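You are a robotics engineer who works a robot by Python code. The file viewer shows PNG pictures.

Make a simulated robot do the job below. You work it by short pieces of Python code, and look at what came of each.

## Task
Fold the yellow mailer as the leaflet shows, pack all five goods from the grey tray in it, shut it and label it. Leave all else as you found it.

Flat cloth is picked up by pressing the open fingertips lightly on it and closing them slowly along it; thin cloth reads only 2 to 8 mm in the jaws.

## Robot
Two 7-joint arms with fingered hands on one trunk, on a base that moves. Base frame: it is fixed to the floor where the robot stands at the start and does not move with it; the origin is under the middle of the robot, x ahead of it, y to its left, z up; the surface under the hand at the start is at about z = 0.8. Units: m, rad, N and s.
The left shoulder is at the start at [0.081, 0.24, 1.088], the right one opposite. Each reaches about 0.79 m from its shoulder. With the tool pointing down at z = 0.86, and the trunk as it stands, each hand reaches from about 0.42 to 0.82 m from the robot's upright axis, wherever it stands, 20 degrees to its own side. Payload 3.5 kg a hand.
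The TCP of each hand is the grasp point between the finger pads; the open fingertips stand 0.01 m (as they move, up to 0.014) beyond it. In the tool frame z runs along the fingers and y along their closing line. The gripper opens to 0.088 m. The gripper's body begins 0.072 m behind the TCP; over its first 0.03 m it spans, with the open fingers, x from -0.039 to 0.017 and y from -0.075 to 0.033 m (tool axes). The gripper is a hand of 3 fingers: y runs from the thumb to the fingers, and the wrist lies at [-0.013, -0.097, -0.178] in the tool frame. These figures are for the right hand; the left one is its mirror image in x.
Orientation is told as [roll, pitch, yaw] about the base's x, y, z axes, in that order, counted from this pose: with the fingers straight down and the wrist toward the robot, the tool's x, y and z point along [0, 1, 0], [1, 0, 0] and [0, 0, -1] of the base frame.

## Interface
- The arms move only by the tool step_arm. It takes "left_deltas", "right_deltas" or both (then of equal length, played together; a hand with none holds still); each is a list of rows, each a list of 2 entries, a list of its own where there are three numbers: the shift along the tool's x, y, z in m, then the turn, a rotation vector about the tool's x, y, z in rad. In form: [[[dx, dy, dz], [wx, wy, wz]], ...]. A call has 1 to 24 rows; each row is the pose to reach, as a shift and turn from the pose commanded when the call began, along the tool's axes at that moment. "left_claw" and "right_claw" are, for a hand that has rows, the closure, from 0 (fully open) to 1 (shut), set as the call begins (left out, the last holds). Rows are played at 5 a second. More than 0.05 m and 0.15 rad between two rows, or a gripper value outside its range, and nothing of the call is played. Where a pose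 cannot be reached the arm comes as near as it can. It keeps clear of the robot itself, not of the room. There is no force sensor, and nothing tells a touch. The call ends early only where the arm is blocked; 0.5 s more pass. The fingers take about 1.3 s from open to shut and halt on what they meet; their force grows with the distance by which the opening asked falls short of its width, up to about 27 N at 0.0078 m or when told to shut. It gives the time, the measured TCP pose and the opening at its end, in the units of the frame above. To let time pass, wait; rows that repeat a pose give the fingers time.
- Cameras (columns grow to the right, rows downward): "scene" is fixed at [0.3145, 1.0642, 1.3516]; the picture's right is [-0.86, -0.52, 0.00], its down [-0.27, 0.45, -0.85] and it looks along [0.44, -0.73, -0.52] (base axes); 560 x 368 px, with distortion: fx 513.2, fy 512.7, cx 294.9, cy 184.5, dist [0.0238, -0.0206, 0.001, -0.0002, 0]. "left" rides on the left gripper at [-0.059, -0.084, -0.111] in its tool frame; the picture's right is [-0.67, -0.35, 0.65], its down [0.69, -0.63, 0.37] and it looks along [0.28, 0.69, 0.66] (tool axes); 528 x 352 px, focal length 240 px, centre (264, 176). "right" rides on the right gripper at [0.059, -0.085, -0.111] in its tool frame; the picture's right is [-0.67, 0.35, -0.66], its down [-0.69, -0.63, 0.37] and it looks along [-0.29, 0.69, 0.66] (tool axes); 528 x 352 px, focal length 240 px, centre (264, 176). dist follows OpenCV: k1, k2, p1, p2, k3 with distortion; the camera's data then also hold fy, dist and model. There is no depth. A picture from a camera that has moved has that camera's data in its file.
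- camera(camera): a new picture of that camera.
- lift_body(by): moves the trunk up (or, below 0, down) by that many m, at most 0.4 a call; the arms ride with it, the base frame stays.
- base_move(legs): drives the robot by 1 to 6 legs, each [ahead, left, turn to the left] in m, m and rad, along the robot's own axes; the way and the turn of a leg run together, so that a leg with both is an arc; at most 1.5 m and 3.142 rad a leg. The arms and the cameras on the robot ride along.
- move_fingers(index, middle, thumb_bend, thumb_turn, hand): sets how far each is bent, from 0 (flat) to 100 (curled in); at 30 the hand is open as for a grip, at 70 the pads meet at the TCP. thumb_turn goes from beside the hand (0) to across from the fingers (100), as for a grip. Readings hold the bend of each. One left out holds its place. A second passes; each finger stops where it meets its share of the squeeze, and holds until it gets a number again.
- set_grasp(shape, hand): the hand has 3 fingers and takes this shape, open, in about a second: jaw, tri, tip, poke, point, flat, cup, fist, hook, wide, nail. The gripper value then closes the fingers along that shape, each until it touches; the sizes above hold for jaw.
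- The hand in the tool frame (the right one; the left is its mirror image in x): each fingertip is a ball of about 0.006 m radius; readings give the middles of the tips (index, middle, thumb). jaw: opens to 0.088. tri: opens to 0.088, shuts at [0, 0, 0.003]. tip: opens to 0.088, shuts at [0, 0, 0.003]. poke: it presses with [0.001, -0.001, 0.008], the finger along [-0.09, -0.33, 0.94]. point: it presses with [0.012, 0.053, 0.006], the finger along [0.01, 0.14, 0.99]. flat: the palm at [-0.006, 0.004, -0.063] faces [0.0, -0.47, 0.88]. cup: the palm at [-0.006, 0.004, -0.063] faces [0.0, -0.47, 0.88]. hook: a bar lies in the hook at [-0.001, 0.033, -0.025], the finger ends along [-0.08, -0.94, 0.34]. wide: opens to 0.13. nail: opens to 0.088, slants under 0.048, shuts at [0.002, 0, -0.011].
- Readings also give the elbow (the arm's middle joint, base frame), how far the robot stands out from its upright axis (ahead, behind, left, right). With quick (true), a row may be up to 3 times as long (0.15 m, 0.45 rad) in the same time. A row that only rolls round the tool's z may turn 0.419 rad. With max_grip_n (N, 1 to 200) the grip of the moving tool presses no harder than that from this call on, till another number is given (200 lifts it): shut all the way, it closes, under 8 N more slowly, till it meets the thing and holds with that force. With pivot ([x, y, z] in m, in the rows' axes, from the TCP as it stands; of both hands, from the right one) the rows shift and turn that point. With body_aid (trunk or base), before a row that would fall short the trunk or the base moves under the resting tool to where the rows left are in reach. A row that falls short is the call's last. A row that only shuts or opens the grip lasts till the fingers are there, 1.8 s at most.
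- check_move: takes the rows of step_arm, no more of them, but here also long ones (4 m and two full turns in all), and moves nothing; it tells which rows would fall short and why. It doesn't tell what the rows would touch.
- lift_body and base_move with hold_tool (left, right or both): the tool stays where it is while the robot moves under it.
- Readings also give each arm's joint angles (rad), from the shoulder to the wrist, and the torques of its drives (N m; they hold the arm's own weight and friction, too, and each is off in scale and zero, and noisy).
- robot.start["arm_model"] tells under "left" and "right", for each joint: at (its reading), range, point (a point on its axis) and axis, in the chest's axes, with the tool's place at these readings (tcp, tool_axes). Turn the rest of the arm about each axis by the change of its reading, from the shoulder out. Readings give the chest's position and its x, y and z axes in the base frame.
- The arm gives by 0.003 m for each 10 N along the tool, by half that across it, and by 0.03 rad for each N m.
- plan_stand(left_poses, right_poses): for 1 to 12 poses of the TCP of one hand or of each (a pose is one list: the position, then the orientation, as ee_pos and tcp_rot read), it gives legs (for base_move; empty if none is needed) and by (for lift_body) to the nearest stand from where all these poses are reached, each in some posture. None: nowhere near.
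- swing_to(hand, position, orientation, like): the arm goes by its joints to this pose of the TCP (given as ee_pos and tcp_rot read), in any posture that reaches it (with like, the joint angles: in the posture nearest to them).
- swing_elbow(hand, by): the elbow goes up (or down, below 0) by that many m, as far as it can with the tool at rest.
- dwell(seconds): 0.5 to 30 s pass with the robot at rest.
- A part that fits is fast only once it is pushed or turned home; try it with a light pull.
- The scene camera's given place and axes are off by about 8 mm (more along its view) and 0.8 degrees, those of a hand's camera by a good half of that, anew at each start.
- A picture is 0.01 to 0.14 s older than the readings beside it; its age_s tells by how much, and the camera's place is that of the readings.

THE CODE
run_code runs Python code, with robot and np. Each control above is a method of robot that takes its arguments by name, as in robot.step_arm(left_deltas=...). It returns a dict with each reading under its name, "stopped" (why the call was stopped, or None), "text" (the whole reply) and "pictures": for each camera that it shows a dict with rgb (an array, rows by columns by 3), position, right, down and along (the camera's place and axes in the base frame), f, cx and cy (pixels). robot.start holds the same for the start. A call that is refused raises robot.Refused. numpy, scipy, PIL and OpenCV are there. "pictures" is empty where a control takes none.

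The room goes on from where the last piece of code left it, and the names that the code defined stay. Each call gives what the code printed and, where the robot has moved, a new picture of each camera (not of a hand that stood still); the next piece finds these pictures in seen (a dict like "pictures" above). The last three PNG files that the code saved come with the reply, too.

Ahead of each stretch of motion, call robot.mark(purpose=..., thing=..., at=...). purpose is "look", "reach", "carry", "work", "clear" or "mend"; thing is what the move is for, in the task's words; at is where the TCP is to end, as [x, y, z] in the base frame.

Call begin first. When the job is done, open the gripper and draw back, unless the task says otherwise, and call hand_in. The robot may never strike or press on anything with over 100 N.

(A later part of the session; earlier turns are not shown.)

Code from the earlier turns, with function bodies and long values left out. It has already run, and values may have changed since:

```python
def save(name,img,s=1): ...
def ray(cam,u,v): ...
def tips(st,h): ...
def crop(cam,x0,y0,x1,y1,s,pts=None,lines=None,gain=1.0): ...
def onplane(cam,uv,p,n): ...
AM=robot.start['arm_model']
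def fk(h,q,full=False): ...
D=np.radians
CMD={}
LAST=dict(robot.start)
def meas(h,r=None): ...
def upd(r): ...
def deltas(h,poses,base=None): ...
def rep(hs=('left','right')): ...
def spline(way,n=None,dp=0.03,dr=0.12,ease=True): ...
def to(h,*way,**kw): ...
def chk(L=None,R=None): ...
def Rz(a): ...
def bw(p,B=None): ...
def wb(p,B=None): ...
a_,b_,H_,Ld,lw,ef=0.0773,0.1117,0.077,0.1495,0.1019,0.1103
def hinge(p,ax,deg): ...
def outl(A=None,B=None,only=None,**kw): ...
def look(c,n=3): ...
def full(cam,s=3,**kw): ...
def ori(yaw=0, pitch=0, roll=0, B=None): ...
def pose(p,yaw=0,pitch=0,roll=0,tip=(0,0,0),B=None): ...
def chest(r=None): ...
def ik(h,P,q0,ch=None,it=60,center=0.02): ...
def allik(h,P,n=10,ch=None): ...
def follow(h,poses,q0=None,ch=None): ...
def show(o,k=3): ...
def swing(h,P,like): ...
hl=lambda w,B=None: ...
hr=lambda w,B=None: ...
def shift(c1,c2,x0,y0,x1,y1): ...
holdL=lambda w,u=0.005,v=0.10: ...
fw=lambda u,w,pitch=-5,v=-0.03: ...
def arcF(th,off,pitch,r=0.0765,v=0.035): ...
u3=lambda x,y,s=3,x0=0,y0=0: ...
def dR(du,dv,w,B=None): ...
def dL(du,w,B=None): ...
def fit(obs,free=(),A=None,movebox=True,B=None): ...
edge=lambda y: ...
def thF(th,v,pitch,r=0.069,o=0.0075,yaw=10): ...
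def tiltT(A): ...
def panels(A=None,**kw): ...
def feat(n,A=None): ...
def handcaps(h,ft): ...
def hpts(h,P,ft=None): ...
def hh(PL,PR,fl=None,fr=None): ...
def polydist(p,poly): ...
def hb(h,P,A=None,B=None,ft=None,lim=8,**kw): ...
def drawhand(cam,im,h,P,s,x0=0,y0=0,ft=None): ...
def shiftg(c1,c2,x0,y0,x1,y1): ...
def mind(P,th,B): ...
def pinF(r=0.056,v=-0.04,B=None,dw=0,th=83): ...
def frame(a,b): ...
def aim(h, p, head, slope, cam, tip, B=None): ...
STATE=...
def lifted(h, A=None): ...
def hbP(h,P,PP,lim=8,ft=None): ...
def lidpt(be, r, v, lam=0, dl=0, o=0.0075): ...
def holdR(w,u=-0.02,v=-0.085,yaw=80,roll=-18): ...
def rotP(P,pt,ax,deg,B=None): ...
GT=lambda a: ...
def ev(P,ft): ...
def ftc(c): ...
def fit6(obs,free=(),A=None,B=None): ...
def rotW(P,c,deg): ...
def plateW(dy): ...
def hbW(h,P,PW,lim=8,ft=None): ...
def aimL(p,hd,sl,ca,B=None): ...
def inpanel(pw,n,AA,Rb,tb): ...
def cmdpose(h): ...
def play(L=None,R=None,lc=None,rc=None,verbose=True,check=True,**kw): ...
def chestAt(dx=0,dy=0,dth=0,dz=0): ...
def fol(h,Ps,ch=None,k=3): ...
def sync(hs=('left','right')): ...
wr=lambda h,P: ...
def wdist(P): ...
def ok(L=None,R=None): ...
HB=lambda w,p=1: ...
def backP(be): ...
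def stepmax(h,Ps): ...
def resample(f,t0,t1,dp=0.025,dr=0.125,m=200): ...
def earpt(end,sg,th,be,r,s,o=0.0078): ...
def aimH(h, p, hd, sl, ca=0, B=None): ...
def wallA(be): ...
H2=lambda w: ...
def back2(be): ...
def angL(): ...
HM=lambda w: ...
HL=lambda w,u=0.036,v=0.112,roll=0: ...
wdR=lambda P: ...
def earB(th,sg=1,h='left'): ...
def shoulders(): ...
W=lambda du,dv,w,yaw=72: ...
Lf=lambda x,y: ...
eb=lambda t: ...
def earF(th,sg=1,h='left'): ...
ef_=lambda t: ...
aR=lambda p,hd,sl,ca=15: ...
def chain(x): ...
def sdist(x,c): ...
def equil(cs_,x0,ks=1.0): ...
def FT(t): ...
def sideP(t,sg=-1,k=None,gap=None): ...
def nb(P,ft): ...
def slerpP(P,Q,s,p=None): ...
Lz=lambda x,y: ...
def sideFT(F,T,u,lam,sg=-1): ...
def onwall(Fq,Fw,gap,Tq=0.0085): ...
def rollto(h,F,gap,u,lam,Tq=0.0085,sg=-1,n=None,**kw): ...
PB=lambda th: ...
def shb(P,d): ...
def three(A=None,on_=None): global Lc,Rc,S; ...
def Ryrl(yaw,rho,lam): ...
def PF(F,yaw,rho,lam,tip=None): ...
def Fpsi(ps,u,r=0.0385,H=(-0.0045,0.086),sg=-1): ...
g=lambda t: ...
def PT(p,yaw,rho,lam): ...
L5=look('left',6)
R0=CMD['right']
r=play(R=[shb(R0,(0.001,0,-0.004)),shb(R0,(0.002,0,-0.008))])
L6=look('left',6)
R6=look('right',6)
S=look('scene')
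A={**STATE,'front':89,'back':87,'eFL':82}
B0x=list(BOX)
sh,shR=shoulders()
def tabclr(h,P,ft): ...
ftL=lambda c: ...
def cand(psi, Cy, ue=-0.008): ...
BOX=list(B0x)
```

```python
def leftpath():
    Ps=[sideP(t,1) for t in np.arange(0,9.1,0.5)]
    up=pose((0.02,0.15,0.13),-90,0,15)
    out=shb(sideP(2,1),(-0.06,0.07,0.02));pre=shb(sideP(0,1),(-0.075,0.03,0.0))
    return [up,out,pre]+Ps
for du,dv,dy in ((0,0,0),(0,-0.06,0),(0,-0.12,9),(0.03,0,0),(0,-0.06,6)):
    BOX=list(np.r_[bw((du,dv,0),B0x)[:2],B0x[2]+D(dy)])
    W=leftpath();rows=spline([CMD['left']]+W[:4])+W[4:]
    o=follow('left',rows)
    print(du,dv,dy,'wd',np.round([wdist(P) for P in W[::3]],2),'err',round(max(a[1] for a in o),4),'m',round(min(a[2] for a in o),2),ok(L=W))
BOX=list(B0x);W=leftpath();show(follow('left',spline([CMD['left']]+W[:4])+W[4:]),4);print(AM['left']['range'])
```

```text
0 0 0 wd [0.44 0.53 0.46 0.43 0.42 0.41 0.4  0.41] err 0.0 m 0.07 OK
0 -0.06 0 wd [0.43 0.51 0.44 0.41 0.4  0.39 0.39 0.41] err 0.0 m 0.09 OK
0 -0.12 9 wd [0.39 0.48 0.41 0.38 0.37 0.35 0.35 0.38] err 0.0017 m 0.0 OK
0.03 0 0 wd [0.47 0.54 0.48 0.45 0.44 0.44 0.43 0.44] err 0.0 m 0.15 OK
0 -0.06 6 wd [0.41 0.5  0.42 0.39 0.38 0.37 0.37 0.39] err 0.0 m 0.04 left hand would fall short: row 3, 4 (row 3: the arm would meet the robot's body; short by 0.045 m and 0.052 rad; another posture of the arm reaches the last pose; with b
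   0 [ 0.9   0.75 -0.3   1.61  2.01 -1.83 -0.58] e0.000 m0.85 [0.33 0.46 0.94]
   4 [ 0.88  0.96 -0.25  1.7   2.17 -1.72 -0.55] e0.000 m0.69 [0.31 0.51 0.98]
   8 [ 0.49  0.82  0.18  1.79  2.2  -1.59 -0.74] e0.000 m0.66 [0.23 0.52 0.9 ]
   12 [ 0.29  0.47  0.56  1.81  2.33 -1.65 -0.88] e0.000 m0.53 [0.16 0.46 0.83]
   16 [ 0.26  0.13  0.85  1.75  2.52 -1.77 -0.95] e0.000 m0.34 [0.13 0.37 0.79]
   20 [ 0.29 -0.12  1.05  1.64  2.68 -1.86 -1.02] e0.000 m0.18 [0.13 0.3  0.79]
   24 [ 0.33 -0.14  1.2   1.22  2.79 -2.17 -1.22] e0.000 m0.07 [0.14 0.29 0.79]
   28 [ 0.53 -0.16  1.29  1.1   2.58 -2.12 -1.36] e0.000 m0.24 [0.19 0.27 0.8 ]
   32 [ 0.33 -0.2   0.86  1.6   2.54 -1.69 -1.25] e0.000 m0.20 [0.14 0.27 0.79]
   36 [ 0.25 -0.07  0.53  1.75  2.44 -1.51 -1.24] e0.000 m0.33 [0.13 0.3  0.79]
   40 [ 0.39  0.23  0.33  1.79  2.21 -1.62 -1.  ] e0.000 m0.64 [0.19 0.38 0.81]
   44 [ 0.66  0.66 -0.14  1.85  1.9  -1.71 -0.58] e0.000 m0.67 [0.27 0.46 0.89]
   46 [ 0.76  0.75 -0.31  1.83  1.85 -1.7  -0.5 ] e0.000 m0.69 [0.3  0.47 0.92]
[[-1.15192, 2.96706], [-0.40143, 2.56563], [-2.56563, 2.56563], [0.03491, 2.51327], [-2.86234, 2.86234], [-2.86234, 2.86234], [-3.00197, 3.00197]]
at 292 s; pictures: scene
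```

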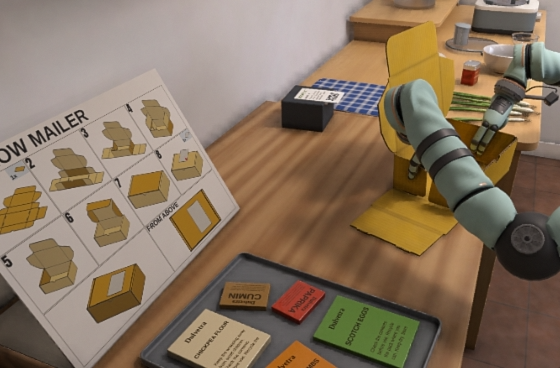

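```python
def T2(p): x,y,t=p;return np.array([[np.cos(t),-np.sin(t),x],[np.sin(t),np.cos(t),y],[0,0,1]])
def P2(T): return [T[0,2],T[1,2],np.arctan2(T[1,0],T[0,0])]
def leg_to(goal):
    a,l,t=P2(np.linalg.inv(T2(LAST['robot x, y, heading']))@T2(goal))
    if abs(t)>1e-3:
        M=np.array([[np.sin(t),-(1-np.cos(t))],[1-np.cos(t),np.sin(t)]])/t;a,l=np.linalg.solve(M,[a,l])
    return [float(a),float(l),float(t)]
def drive(goal,carry=False,**kw):
    global BOX,sh,shR
    b0=list(LAST['robot x, y, heading']);leg=leg_to(goal);r=upd(robot.base_move(legs=[leg],**kw));b1=LAST['robot x, y, heading']
    print('leg',np.round(leg,3),'goal',np.round(goal,3),'at',b1,r['stopped'])
    T=T2(b1)@np.linalg.inv(T2(b0));R3=Rz(np.arctan2(T[1,0],T[0,0]));t3=np.array([T[0,2],T[1,2],0])
    for h in ('left','right'):
        if kw.get('hold_tool') not in (h,'both'): CMD[h]=(R3@CMD[h][0]+t3,R3@CMD[h][1])
    if carry: BOX=P2(T@T2(BOX))
    sh,shR=shoulders();rep();return r
Bt=cand(21,0.20,-0.006);goal=P2(T2(Bt)@np.linalg.inv(T2(BOX))@T2(LAST['robot x, y, heading']));print(Bt,goal,leg_to(goal))
pR=(T2(Bt)@np.linalg.inv(T2(BOX))@np.r_[CMD['right'][0][:2],1])
robot.mark(purpose='carry',thing='yellow mailer',at=[float(pR[0]),float(pR[1]),0.833])
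play(R=[shb(CMD['right'],(0,0,0.003))])
drive(goal,carry=True);print(BOX,np.degrees(BOX[2]))
S=look('scene');Lc=look('left');Rc=look('right')
onL=['base','sL','iL','front','sR','eFL','eBL','back']
save('a.png',crop(S,300,60,550,300,4.5,gain=1.3,lines=outl(STATE,only=onL)));save('b.png',full(Lc,2.4,gain=1.3,lines=outl(STATE,only=onL)))
```

```text
[np.float64(0.4720909968796046), 0.2, np.float64(0.3665191429188092)] [np.float64(0.040399137634829885), np.float64(-0.0832429848840254), np.float64(0.4463813469948205)] [0.018346727167439715, -0.17915152335791346, 0.5513813469948206]
  right p [ 0.4819 -0.0119  0.8331] err mm [1.  0.6 0.1] rot [-0. -0.  0.] gap 0.0201 bend [59.0, 59.0, 77.0, 100.0] tq [6.49, 2.61, 3.3, 3.69, 0.03, 0.27, -0.08]
leg [ 0.018 -0.179  0.551] goal [ 0.04  -0.083  0.446] at [0.038, -0.0773, 0.442] None
  left p [0.469  0.3155 0.8501] err mm [ 4.2 -0.5  0.7] rot [0.002 0.004 0.001] gap 0.0002 bend [71.0, 72.0, 67.0, 100.0] tq [10.66, 5.06, 4.18, 3.02, 0.51, 0.27, 0.13]
  right p [0.5099 0.0906 0.833 ] err mm [ 2.4 -0.3 -0. ] rot [ 0.001 -0.002 -0.004] gap 0.0149 bend [62.0, 61.0, 74.0, 100.0] tq [6.79, 2.4, 3.1, 4.4, 0.43, 0.33, -0.06]
[np.float64(0.47106611926492253), np.float64(0.20401548437093764), np.float64(0.3621377959239886)] 20.748967308614453
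at 295 s; pictures: scene, right, left, a.png, b.png
```

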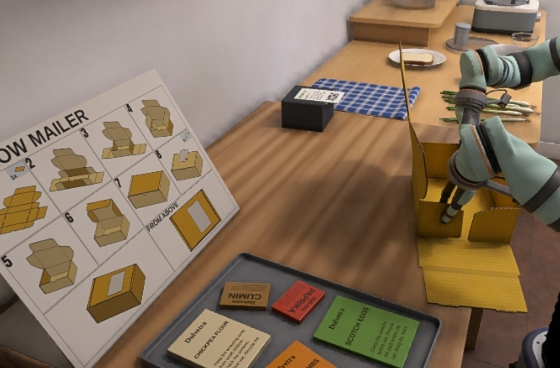

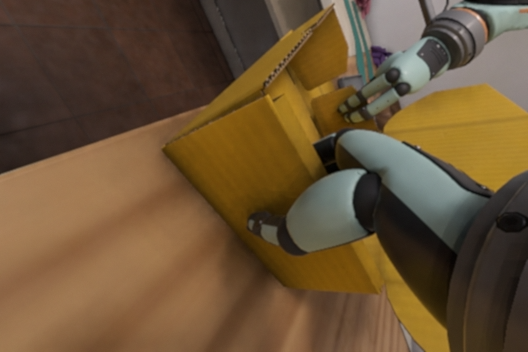

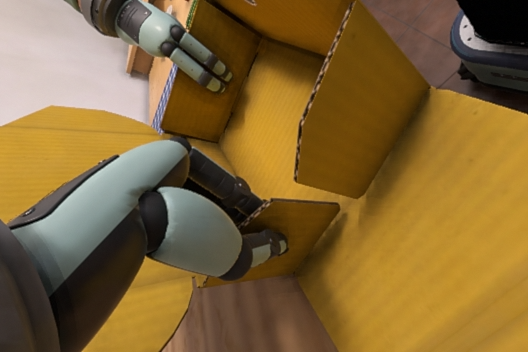

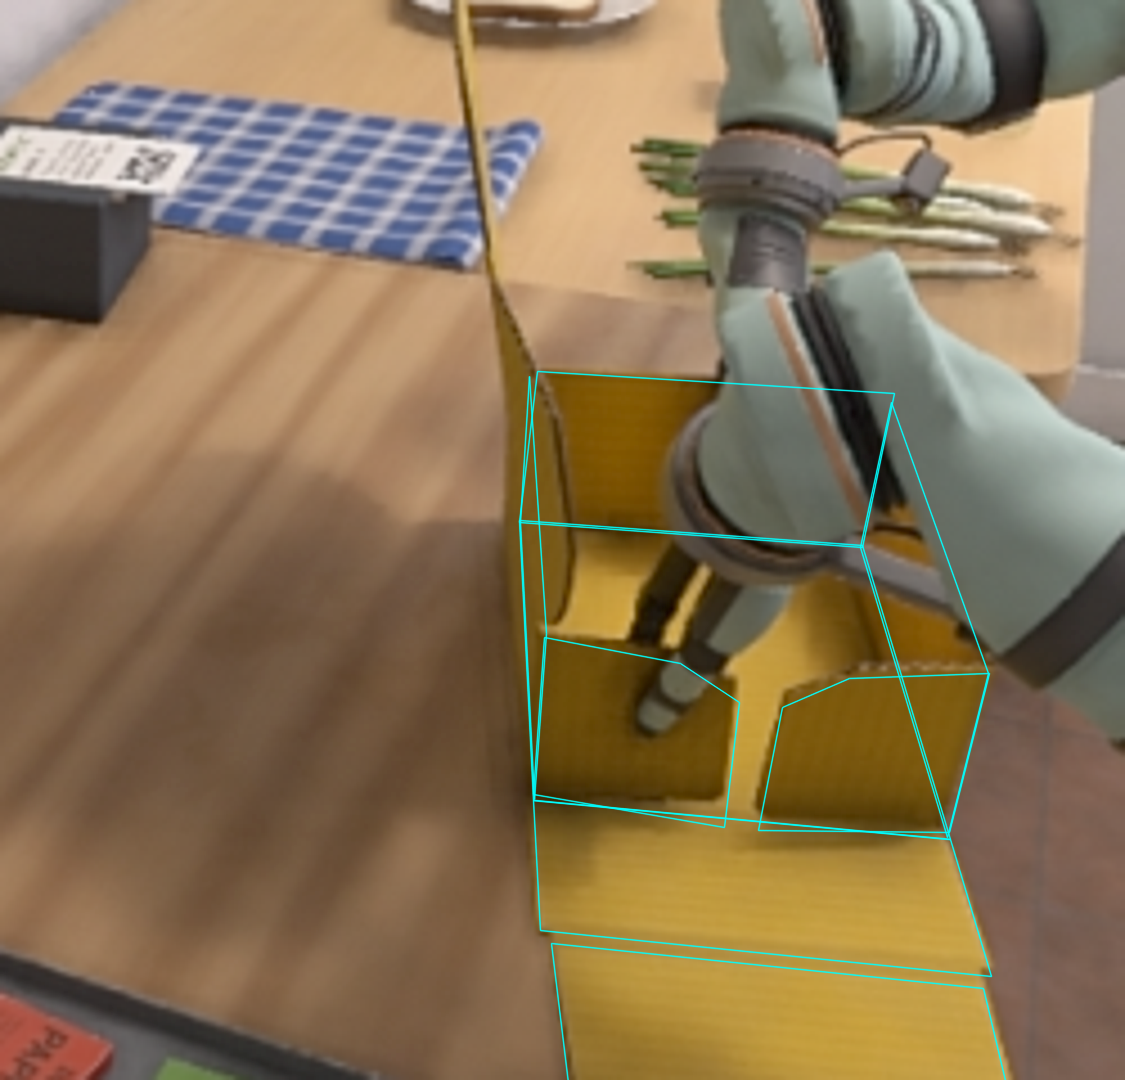

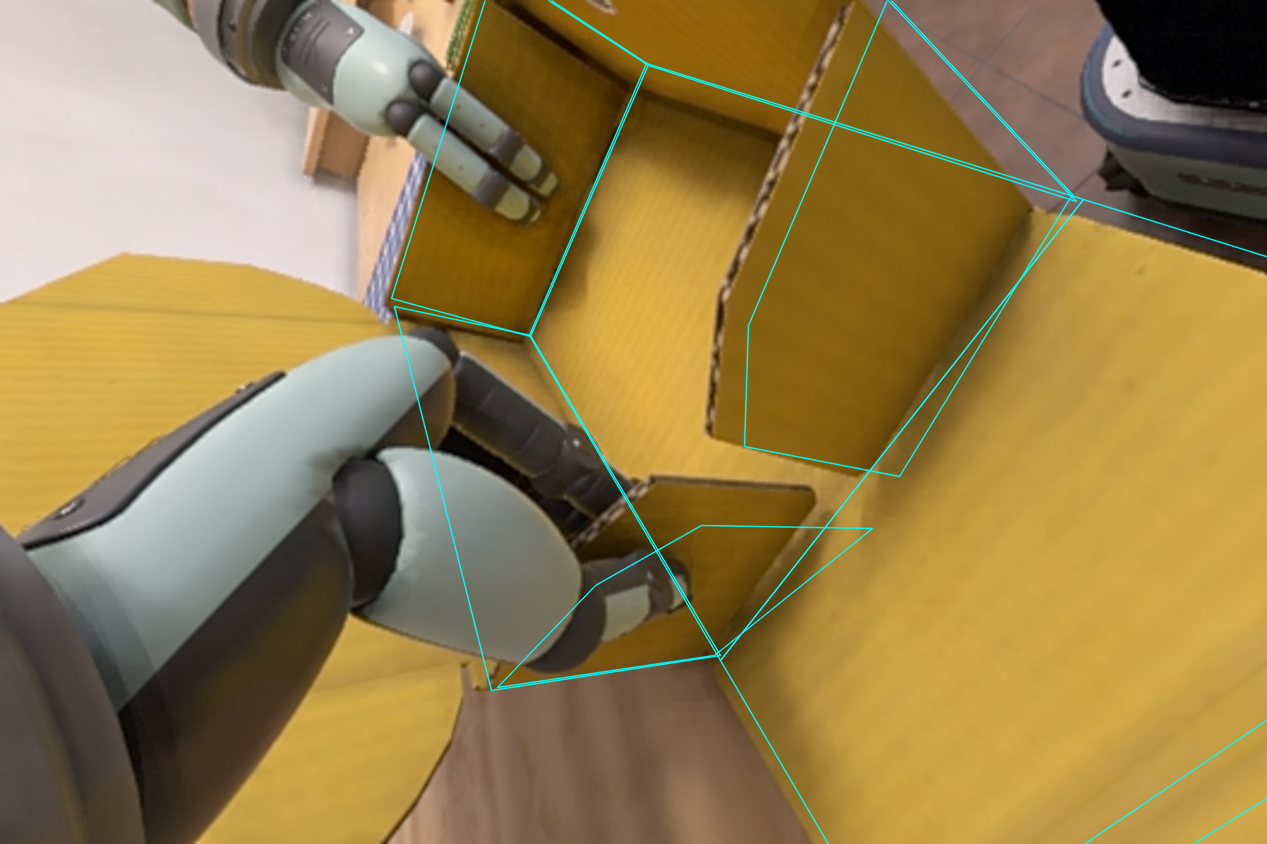

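```python
L5=Lc
robot.mark(purpose='clear',thing='right wall of the yellow mailer',at=[float(x) for x in shb(CMD['right'],(0,0,0.02))[0]])
R0=CMD['right']
play(R=[shb(R0,(0,0.002,0.0)),shb(R0,(0,0.006,0.004)),shb(R0,(0,0.008,0.02))],rc=0.45);rep(['left']);print(np.round(wb(tips(LAST,'right')),4))
S=look('scene');Lc=look('left',6);Rc=look('right',6)
save('b.png',np.hstack([crop(L5,150,0,300,160,4,gain=1.8),crop(Lc,150,0,300,160,4,gain=1.8)]));save('c.png',full(Rc,2.4,gain=1.2))
```

```text
right p [0.5065 0.0971 0.853 ] err mm [ 1.8 -1.3 -0. ] rot [ 0.001 -0.002 -0.004] gap 0.0418 bend [46.0, 47.0, 55.0, 100.0] tq [7.42, 2.29, 3.99, 3.55, 0.24, 0.22, -0.1]
  left p [0.4689 0.3155 0.8506] err mm [ 4.1 -0.5  1.2] rot [-0.002  0.004 -0.002] gap 0.0002 bend [71.0, 71.0, 67.0, 100.0] tq [11.95, 5.5, 4.95, 2.61, 0.27, 0.2, 0.09]
[[-0.0099 -0.0804  0.0494]
 [ 0.0055 -0.0816  0.0524]
 [-0.0039 -0.1345  0.0516]]
at 297 s; pictures: scene, right, b.png, c.png
```

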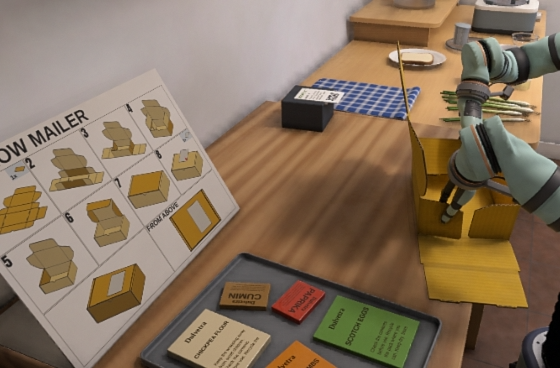

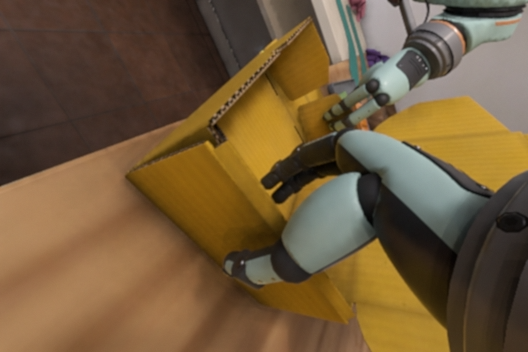

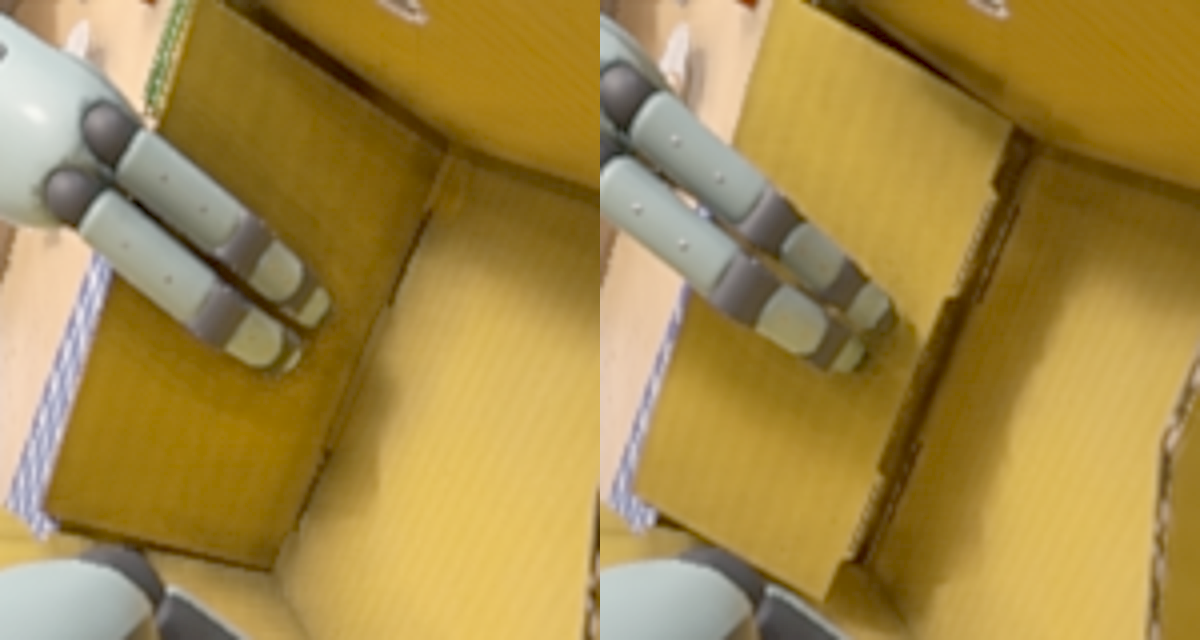

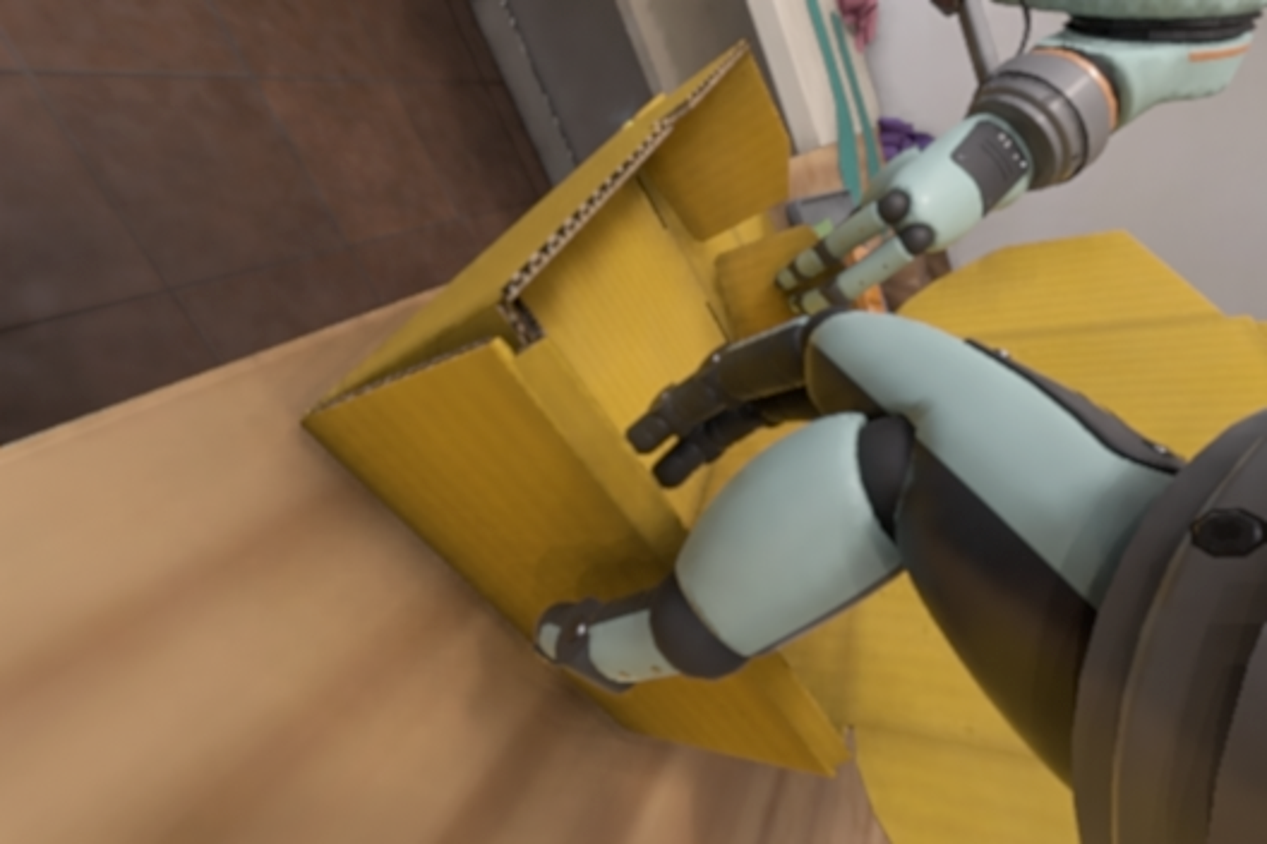

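```python
def PW(w,q=-0.0035,lam=4,rho=0,u=-0.004,sg=-1): return PT((u,sg*(b_+q),w),-sg*90,rho,lam*(-sg))
for w in (0.036,0.028,0.022): print(w,hb('right',PW(w),{**STATE,'pR':80,'iR':100},ft=ftc(0.92),lim=6))
rows=[PW(0.047,-0.006,10),PW(0.040,-0.004,7),PW(0.035,-0.0035,4)]
print(ok(R=rows+[PW(0.015)]),hh(meas('left'),PW(0.02)))
robot.mark(purpose='mend',thing='tabs of the right inner wall',at=[float(x) for x in PW(0.02)[0]])
play(R=rows,rc=0.78,max_grip_n=10);print(np.round(wb(tips(LAST,'right')),4))
play(R=[rows[-1]],rc=1.0);print(np.round(wb(tips(LAST,'right')),4))
L5=look('left',6)
r=play(R=[PW(0.029),PW(0.024),PW(0.020)]);print(np.round(wb(tips(LAST,'right')),4));rep(['left'])
print([l for l in r['text'].split('\n') if not l.startswith(('left','right'))])
Lc=look('left',6);Rc=look('right',6)
save('b.png',np.hstack([crop(L5,150,0,300,160,4,gain=1.8),crop(Lc,150,0,300,160,4,gain=1.8)]));save('c.png',full(Rc,2.4,gain=1.2))
```

```text
0.036 {'eFR:ix3': 4, 'eFR:th3': 2, 'eBR:mid3': 4, 'sR:ix3': 5, 'sR:mid3': 5, 'sR:th3': 0, 'iR:ix2': 5, 'iR:ix3': -1, 'iR:mid3': 0}
0.028 {'eFR:ix3': 4, 'eFR:th3': 2, 'eBR:mid3': 4, 'sR:ix3': 5, 'sR:mid3': 5, 'sR:th3': 0, 'iR:ix2': 5, 'iR:ix3': -1, 'iR:mid3': 0}
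0.022 {'eFR:ix3': 4, 'eFR:th3': 2, 'eBR:mid3': 4, 'sR:ix3': 5, 'sR:mid3': 5, 'sR:th3': 0, 'pR:palm': 3, 'iR:ix2': 5, 'iR:ix3': -1, 'iR:mid3': 0, 'iR:palm': 3}
OK (122, 'mid1', 'mid1')
  right p [0.5078 0.0997 0.8356] err mm [ 2.1 -1.7  0.6] rot [-0.001 -0.003 -0.002] gap 0.0345 bend [54.0, 54.0, 57.0, 100.0] tq [7.65, 1.94, 3.81, 4.54, 0.33, 0.59, -0.11]
[[-0.0078 -0.0872  0.0319]
 [ 0.0078 -0.0867  0.034 ]
 [-0.0028 -0.1276  0.034 ]]
  right p [0.5076 0.0998 0.8352] err mm [ 1.9 -1.6  0.2] rot [-0.001 -0.003 -0.002] gap 0.0199 bend [62.0, 62.0, 62.0, 100.0] tq [8.49, 2.03, 4.1, 4.45, 0.39, 0.57, -0.08]
[[-0.0073 -0.0947  0.0314]
 [ 0.0074 -0.0942  0.0337]
 [-0.0038 -0.1217  0.0338]]
  right p [0.5067 0.1002 0.8234] err mm [ 1.  -1.2  3.4] rot [ 0.002 -0.005 -0.002] gap 0.0165 bend [65.0, 64.0, 64.0, 100.0] tq [4.98, 1.32, 0.93, 3.01, 0.24, 0.21, -0.1]
[[-0.0087 -0.0974  0.0204]
 [ 0.0058 -0.0955  0.0213]
 [-0.002  -0.1198  0.0225]]
  left p [0.4688 0.3155 0.8506] err mm [ 4.  -0.5  1.2] rot [0.001 0.003 0.001] gap 0.0002 bend [71.0, 72.0, 67.0, 100.0] tq [12.44, 5.08, 4.71, 3.12, 0.65, 0.44, 0.1]
['time_s: 300.6', 'trunk travel left (down, up): [-0.176, 0.279]', 'robot x, y, heading: [0.038, -0.0774, 0.442]', 'stands out: [0.587, 0.233, 0.461, 0.432]', 'chest position: [0.0722, -0.0637, 1.0952]', 'chest axes: [[0.884, 0.4193, -0.2068], [-0.4286, 0.9035, -0.0001], [0.1868, 0.0888, 0.9784]]']
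at 301 s; pictures: scene, right, b.png, c.png
```

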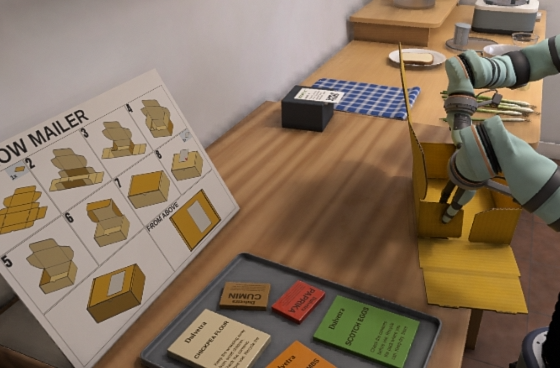

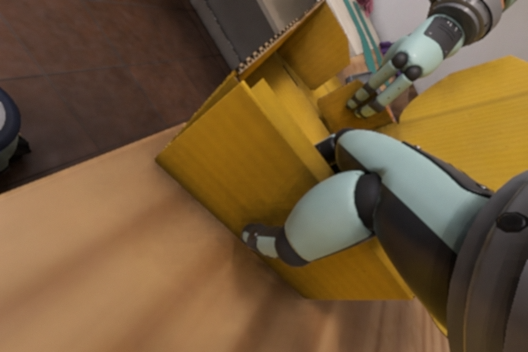

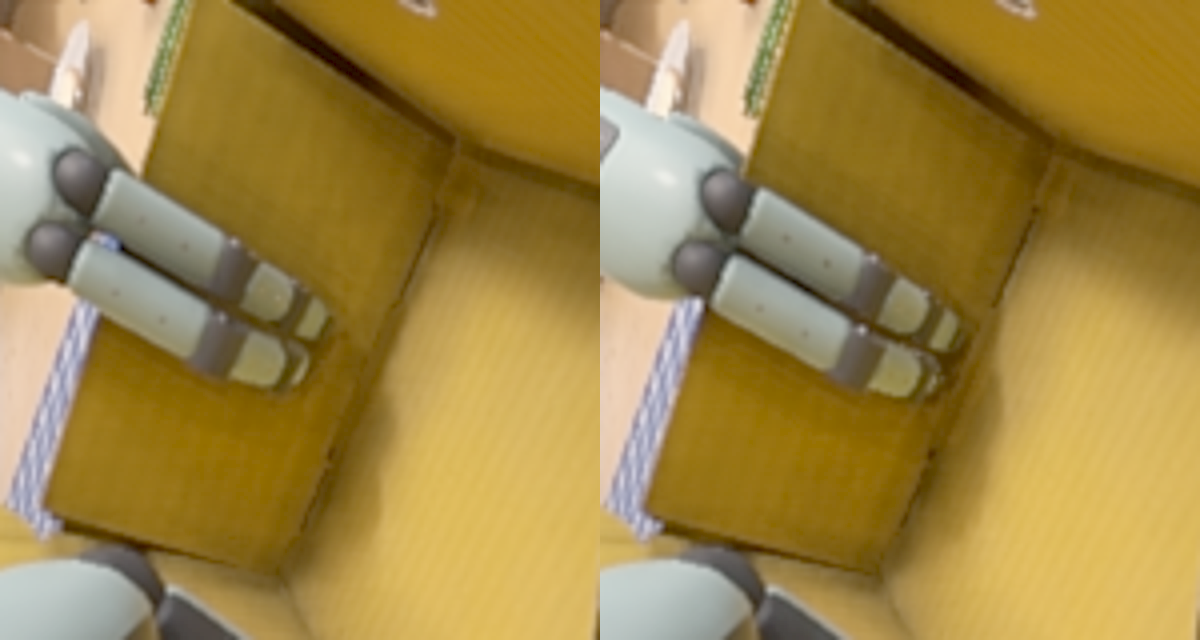

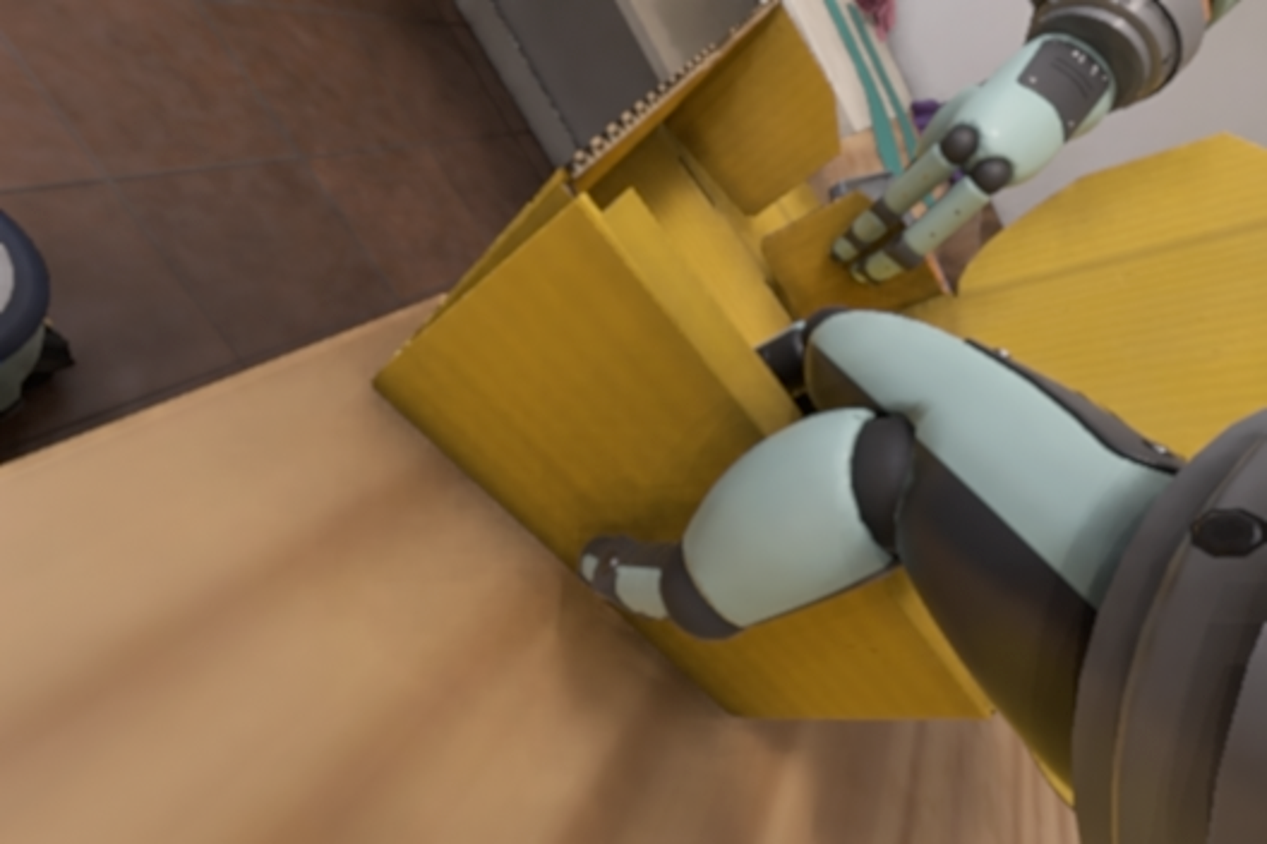

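```python
L5=Lc;R5=Rc
r=play(R=[PW(0.016),PW(0.012)],max_grip_n=14);print(np.round(wb(tips(LAST,'right')),4));rep(['left'])
print([l for l in r['text'].split('\n') if not l.startswith(('left','right'))][:3], set(r.keys())-set(LAST.keys()))
Lc=look('left',6);Rc=look('right',6)
save('b.png',np.hstack([crop(L5,170,20,290,160,5,gain=1.8),crop(Lc,170,20,290,160,5,gain=1.8)]));save('c.png',full(Rc,2.4,gain=1.2))
```

```text
right p [0.5077 0.1    0.8172] err mm [ 2.  -1.4  5.2] rot [ 0.003 -0.003 -0.003] gap 0.0152 bend [68.0, 67.0, 64.0, 100.0] tq [4.1, 0.28, -0.15, 1.79, 0.07, 0.26, -0.14]
[[-0.0066 -0.0994  0.0151]
 [ 0.0064 -0.1002  0.0171]
 [-0.0027 -0.1197  0.0159]]
  left p [0.4687 0.3151 0.8506] err mm [ 3.9 -0.9  1.2] rot [0.001 0.001 0.001] gap 0.0002 bend [71.0, 72.0, 67.0, 100.0] tq [12.83, 4.59, 4.79, 3.13, 0.74, 0.47, 0.13]
['time_s: 301.4', 'trunk travel left (down, up): [-0.176, 0.279]', 'robot x, y, heading: [0.038, -0.0774, 0.442]'] set()
at 301 s; pictures: scene, right, b.png, c.png
```

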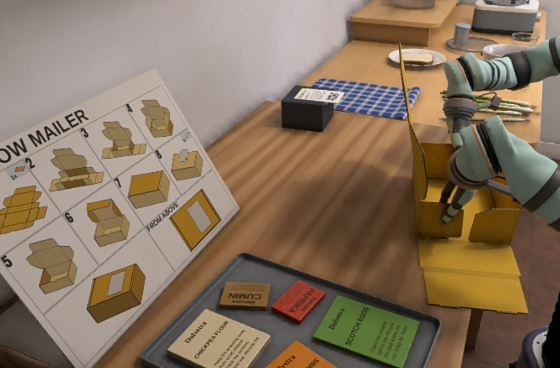

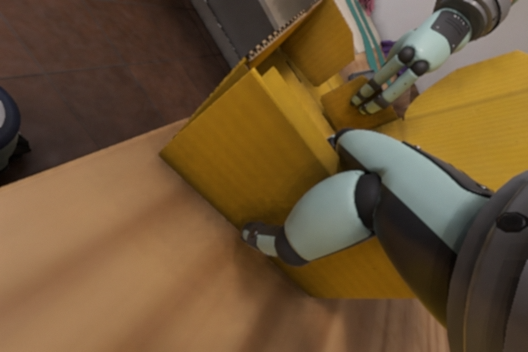

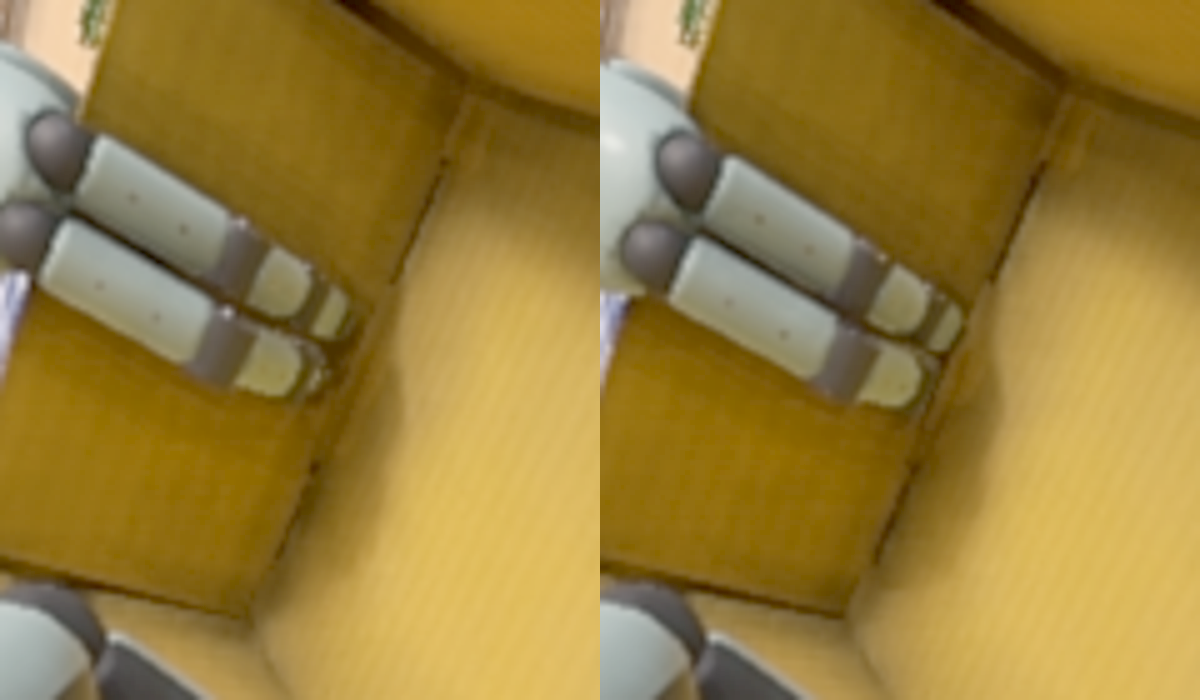

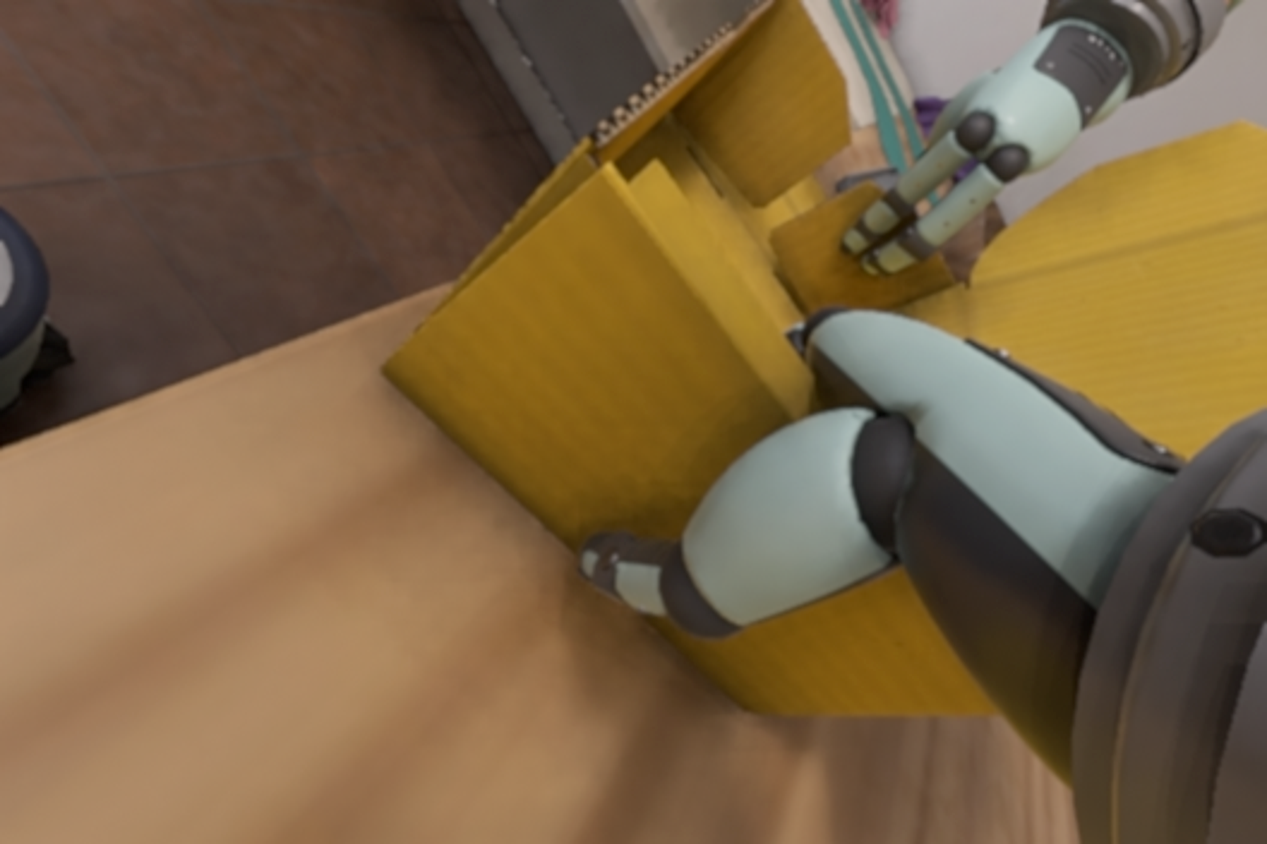

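```python
L5=Lc;R5=Rc
r=play(R=[PW(0.0095),PW(0.007)]);print(np.round(wb(tips(LAST,'right')),4));rep(['left'])
print([l for l in r['text'].split('\n') if not l.startswith(('left','right'))][:3])
Lc=look('left',6);Rc=look('right',6)
save('b.png',np.hstack([crop(L5,170,20,290,160,5,gain=1.8),crop(Lc,170,20,290,160,5,gain=1.8)]));save('c.png',np.hstack([crop(R5,220,40,370,200,4,gain=1.2),crop(Rc,220,40,370,200,4,gain=1.2)]))
```

```text
right p [0.5081 0.1018 0.8135] err mm [2.4 0.4 6.5] rot [ 0.001 -0.004 -0.003] gap 0.0148 bend [69.0, 67.0, 65.0, 100.0] tq [3.25, 0.21, -1.68, 1.33, 0.19, -0.03, -0.11]
[[-0.006  -0.0985  0.0111]
 [ 0.0074 -0.0986  0.0134]
 [-0.0017 -0.1182  0.0122]]
  left p [0.4664 0.3151 0.8498] err mm [ 1.6 -0.9  0.4] rot [0.001 0.001 0.001] gap 0.0002 bend [71.0, 72.0, 67.0, 100.0] tq [12.32, 4.46, 4.56, 3.01, 0.69, 0.44, 0.11]
['time_s: 302.2', 'trunk travel left (down, up): [-0.176, 0.279]', 'robot x, y, heading: [0.038, -0.0773, 0.442]']
at 302 s; pictures: scene, right, b.png, c.png
```

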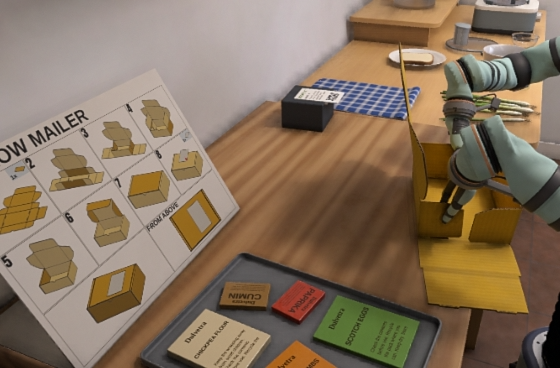

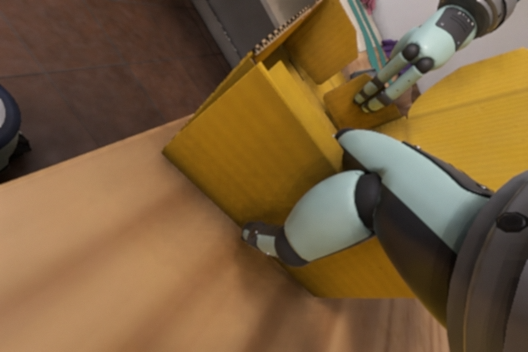

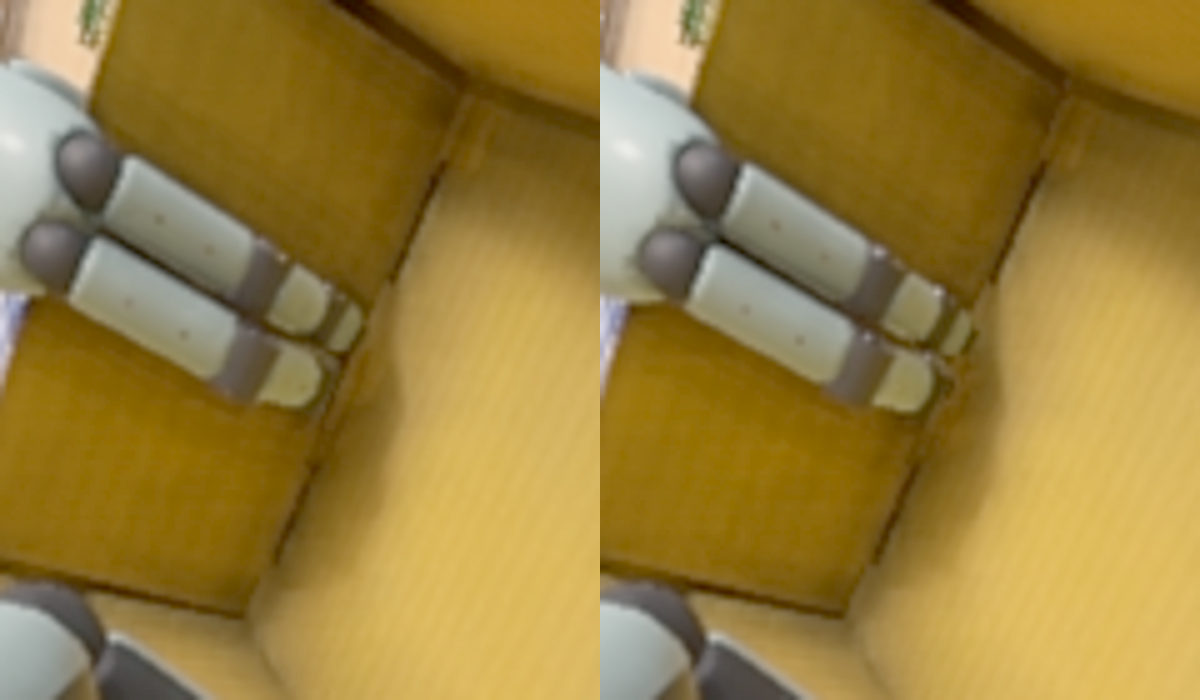

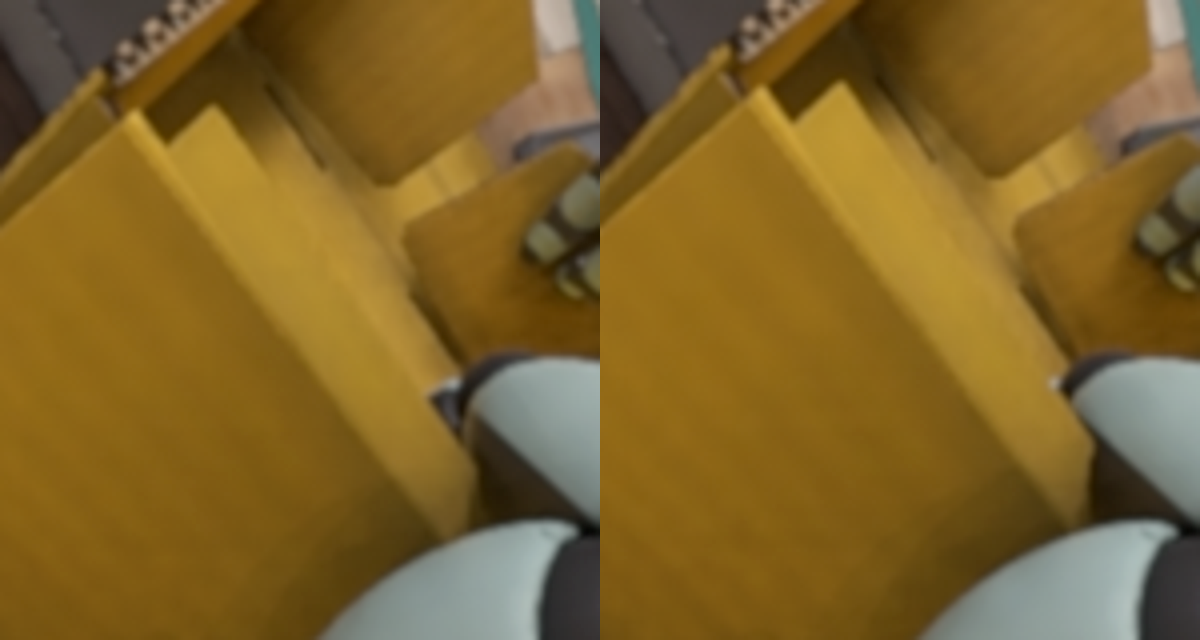

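```python
def onv(cam,uv,v,ax=1):
    o=wb(cam['position']);d=Rz(-BOX[2])@np.array(ray(cam,*uv)).ravel();return o+d*(v-o[ax])/d[ax]
save('c.png',crop(Rc,235,40,305,110,15,gain=1.2));save('b.png',crop(Rc,140,120,210,190,12,gain=1.2))
px=lambda x,y,s,x0,y0:np.array([(x+0.5)/s-0.5+x0,(y+0.5)/s-0.5+y0])
for nm,uv,v in (('outer top outer',px(757-600,92,4,220,40),-0.1122),('outer top inner',px(768-600,86,4,220,40),-0.110),('spine inner',px(842-600,82,4,220,40),-0.1045),('bottom',(163,152),-0.1122)):
    print(nm,np.round(onv(Rc,uv,v),4))
```

```text
outer top outer [-0.0711 -0.1122  0.0811]
outer top inner [-0.0709 -0.11    0.0812]
spine inner [-0.0668 -0.1045  0.0848]
bottom [-0.0696 -0.1122 -0.0014]
at 302 s; pictures: c.png, b.png
```

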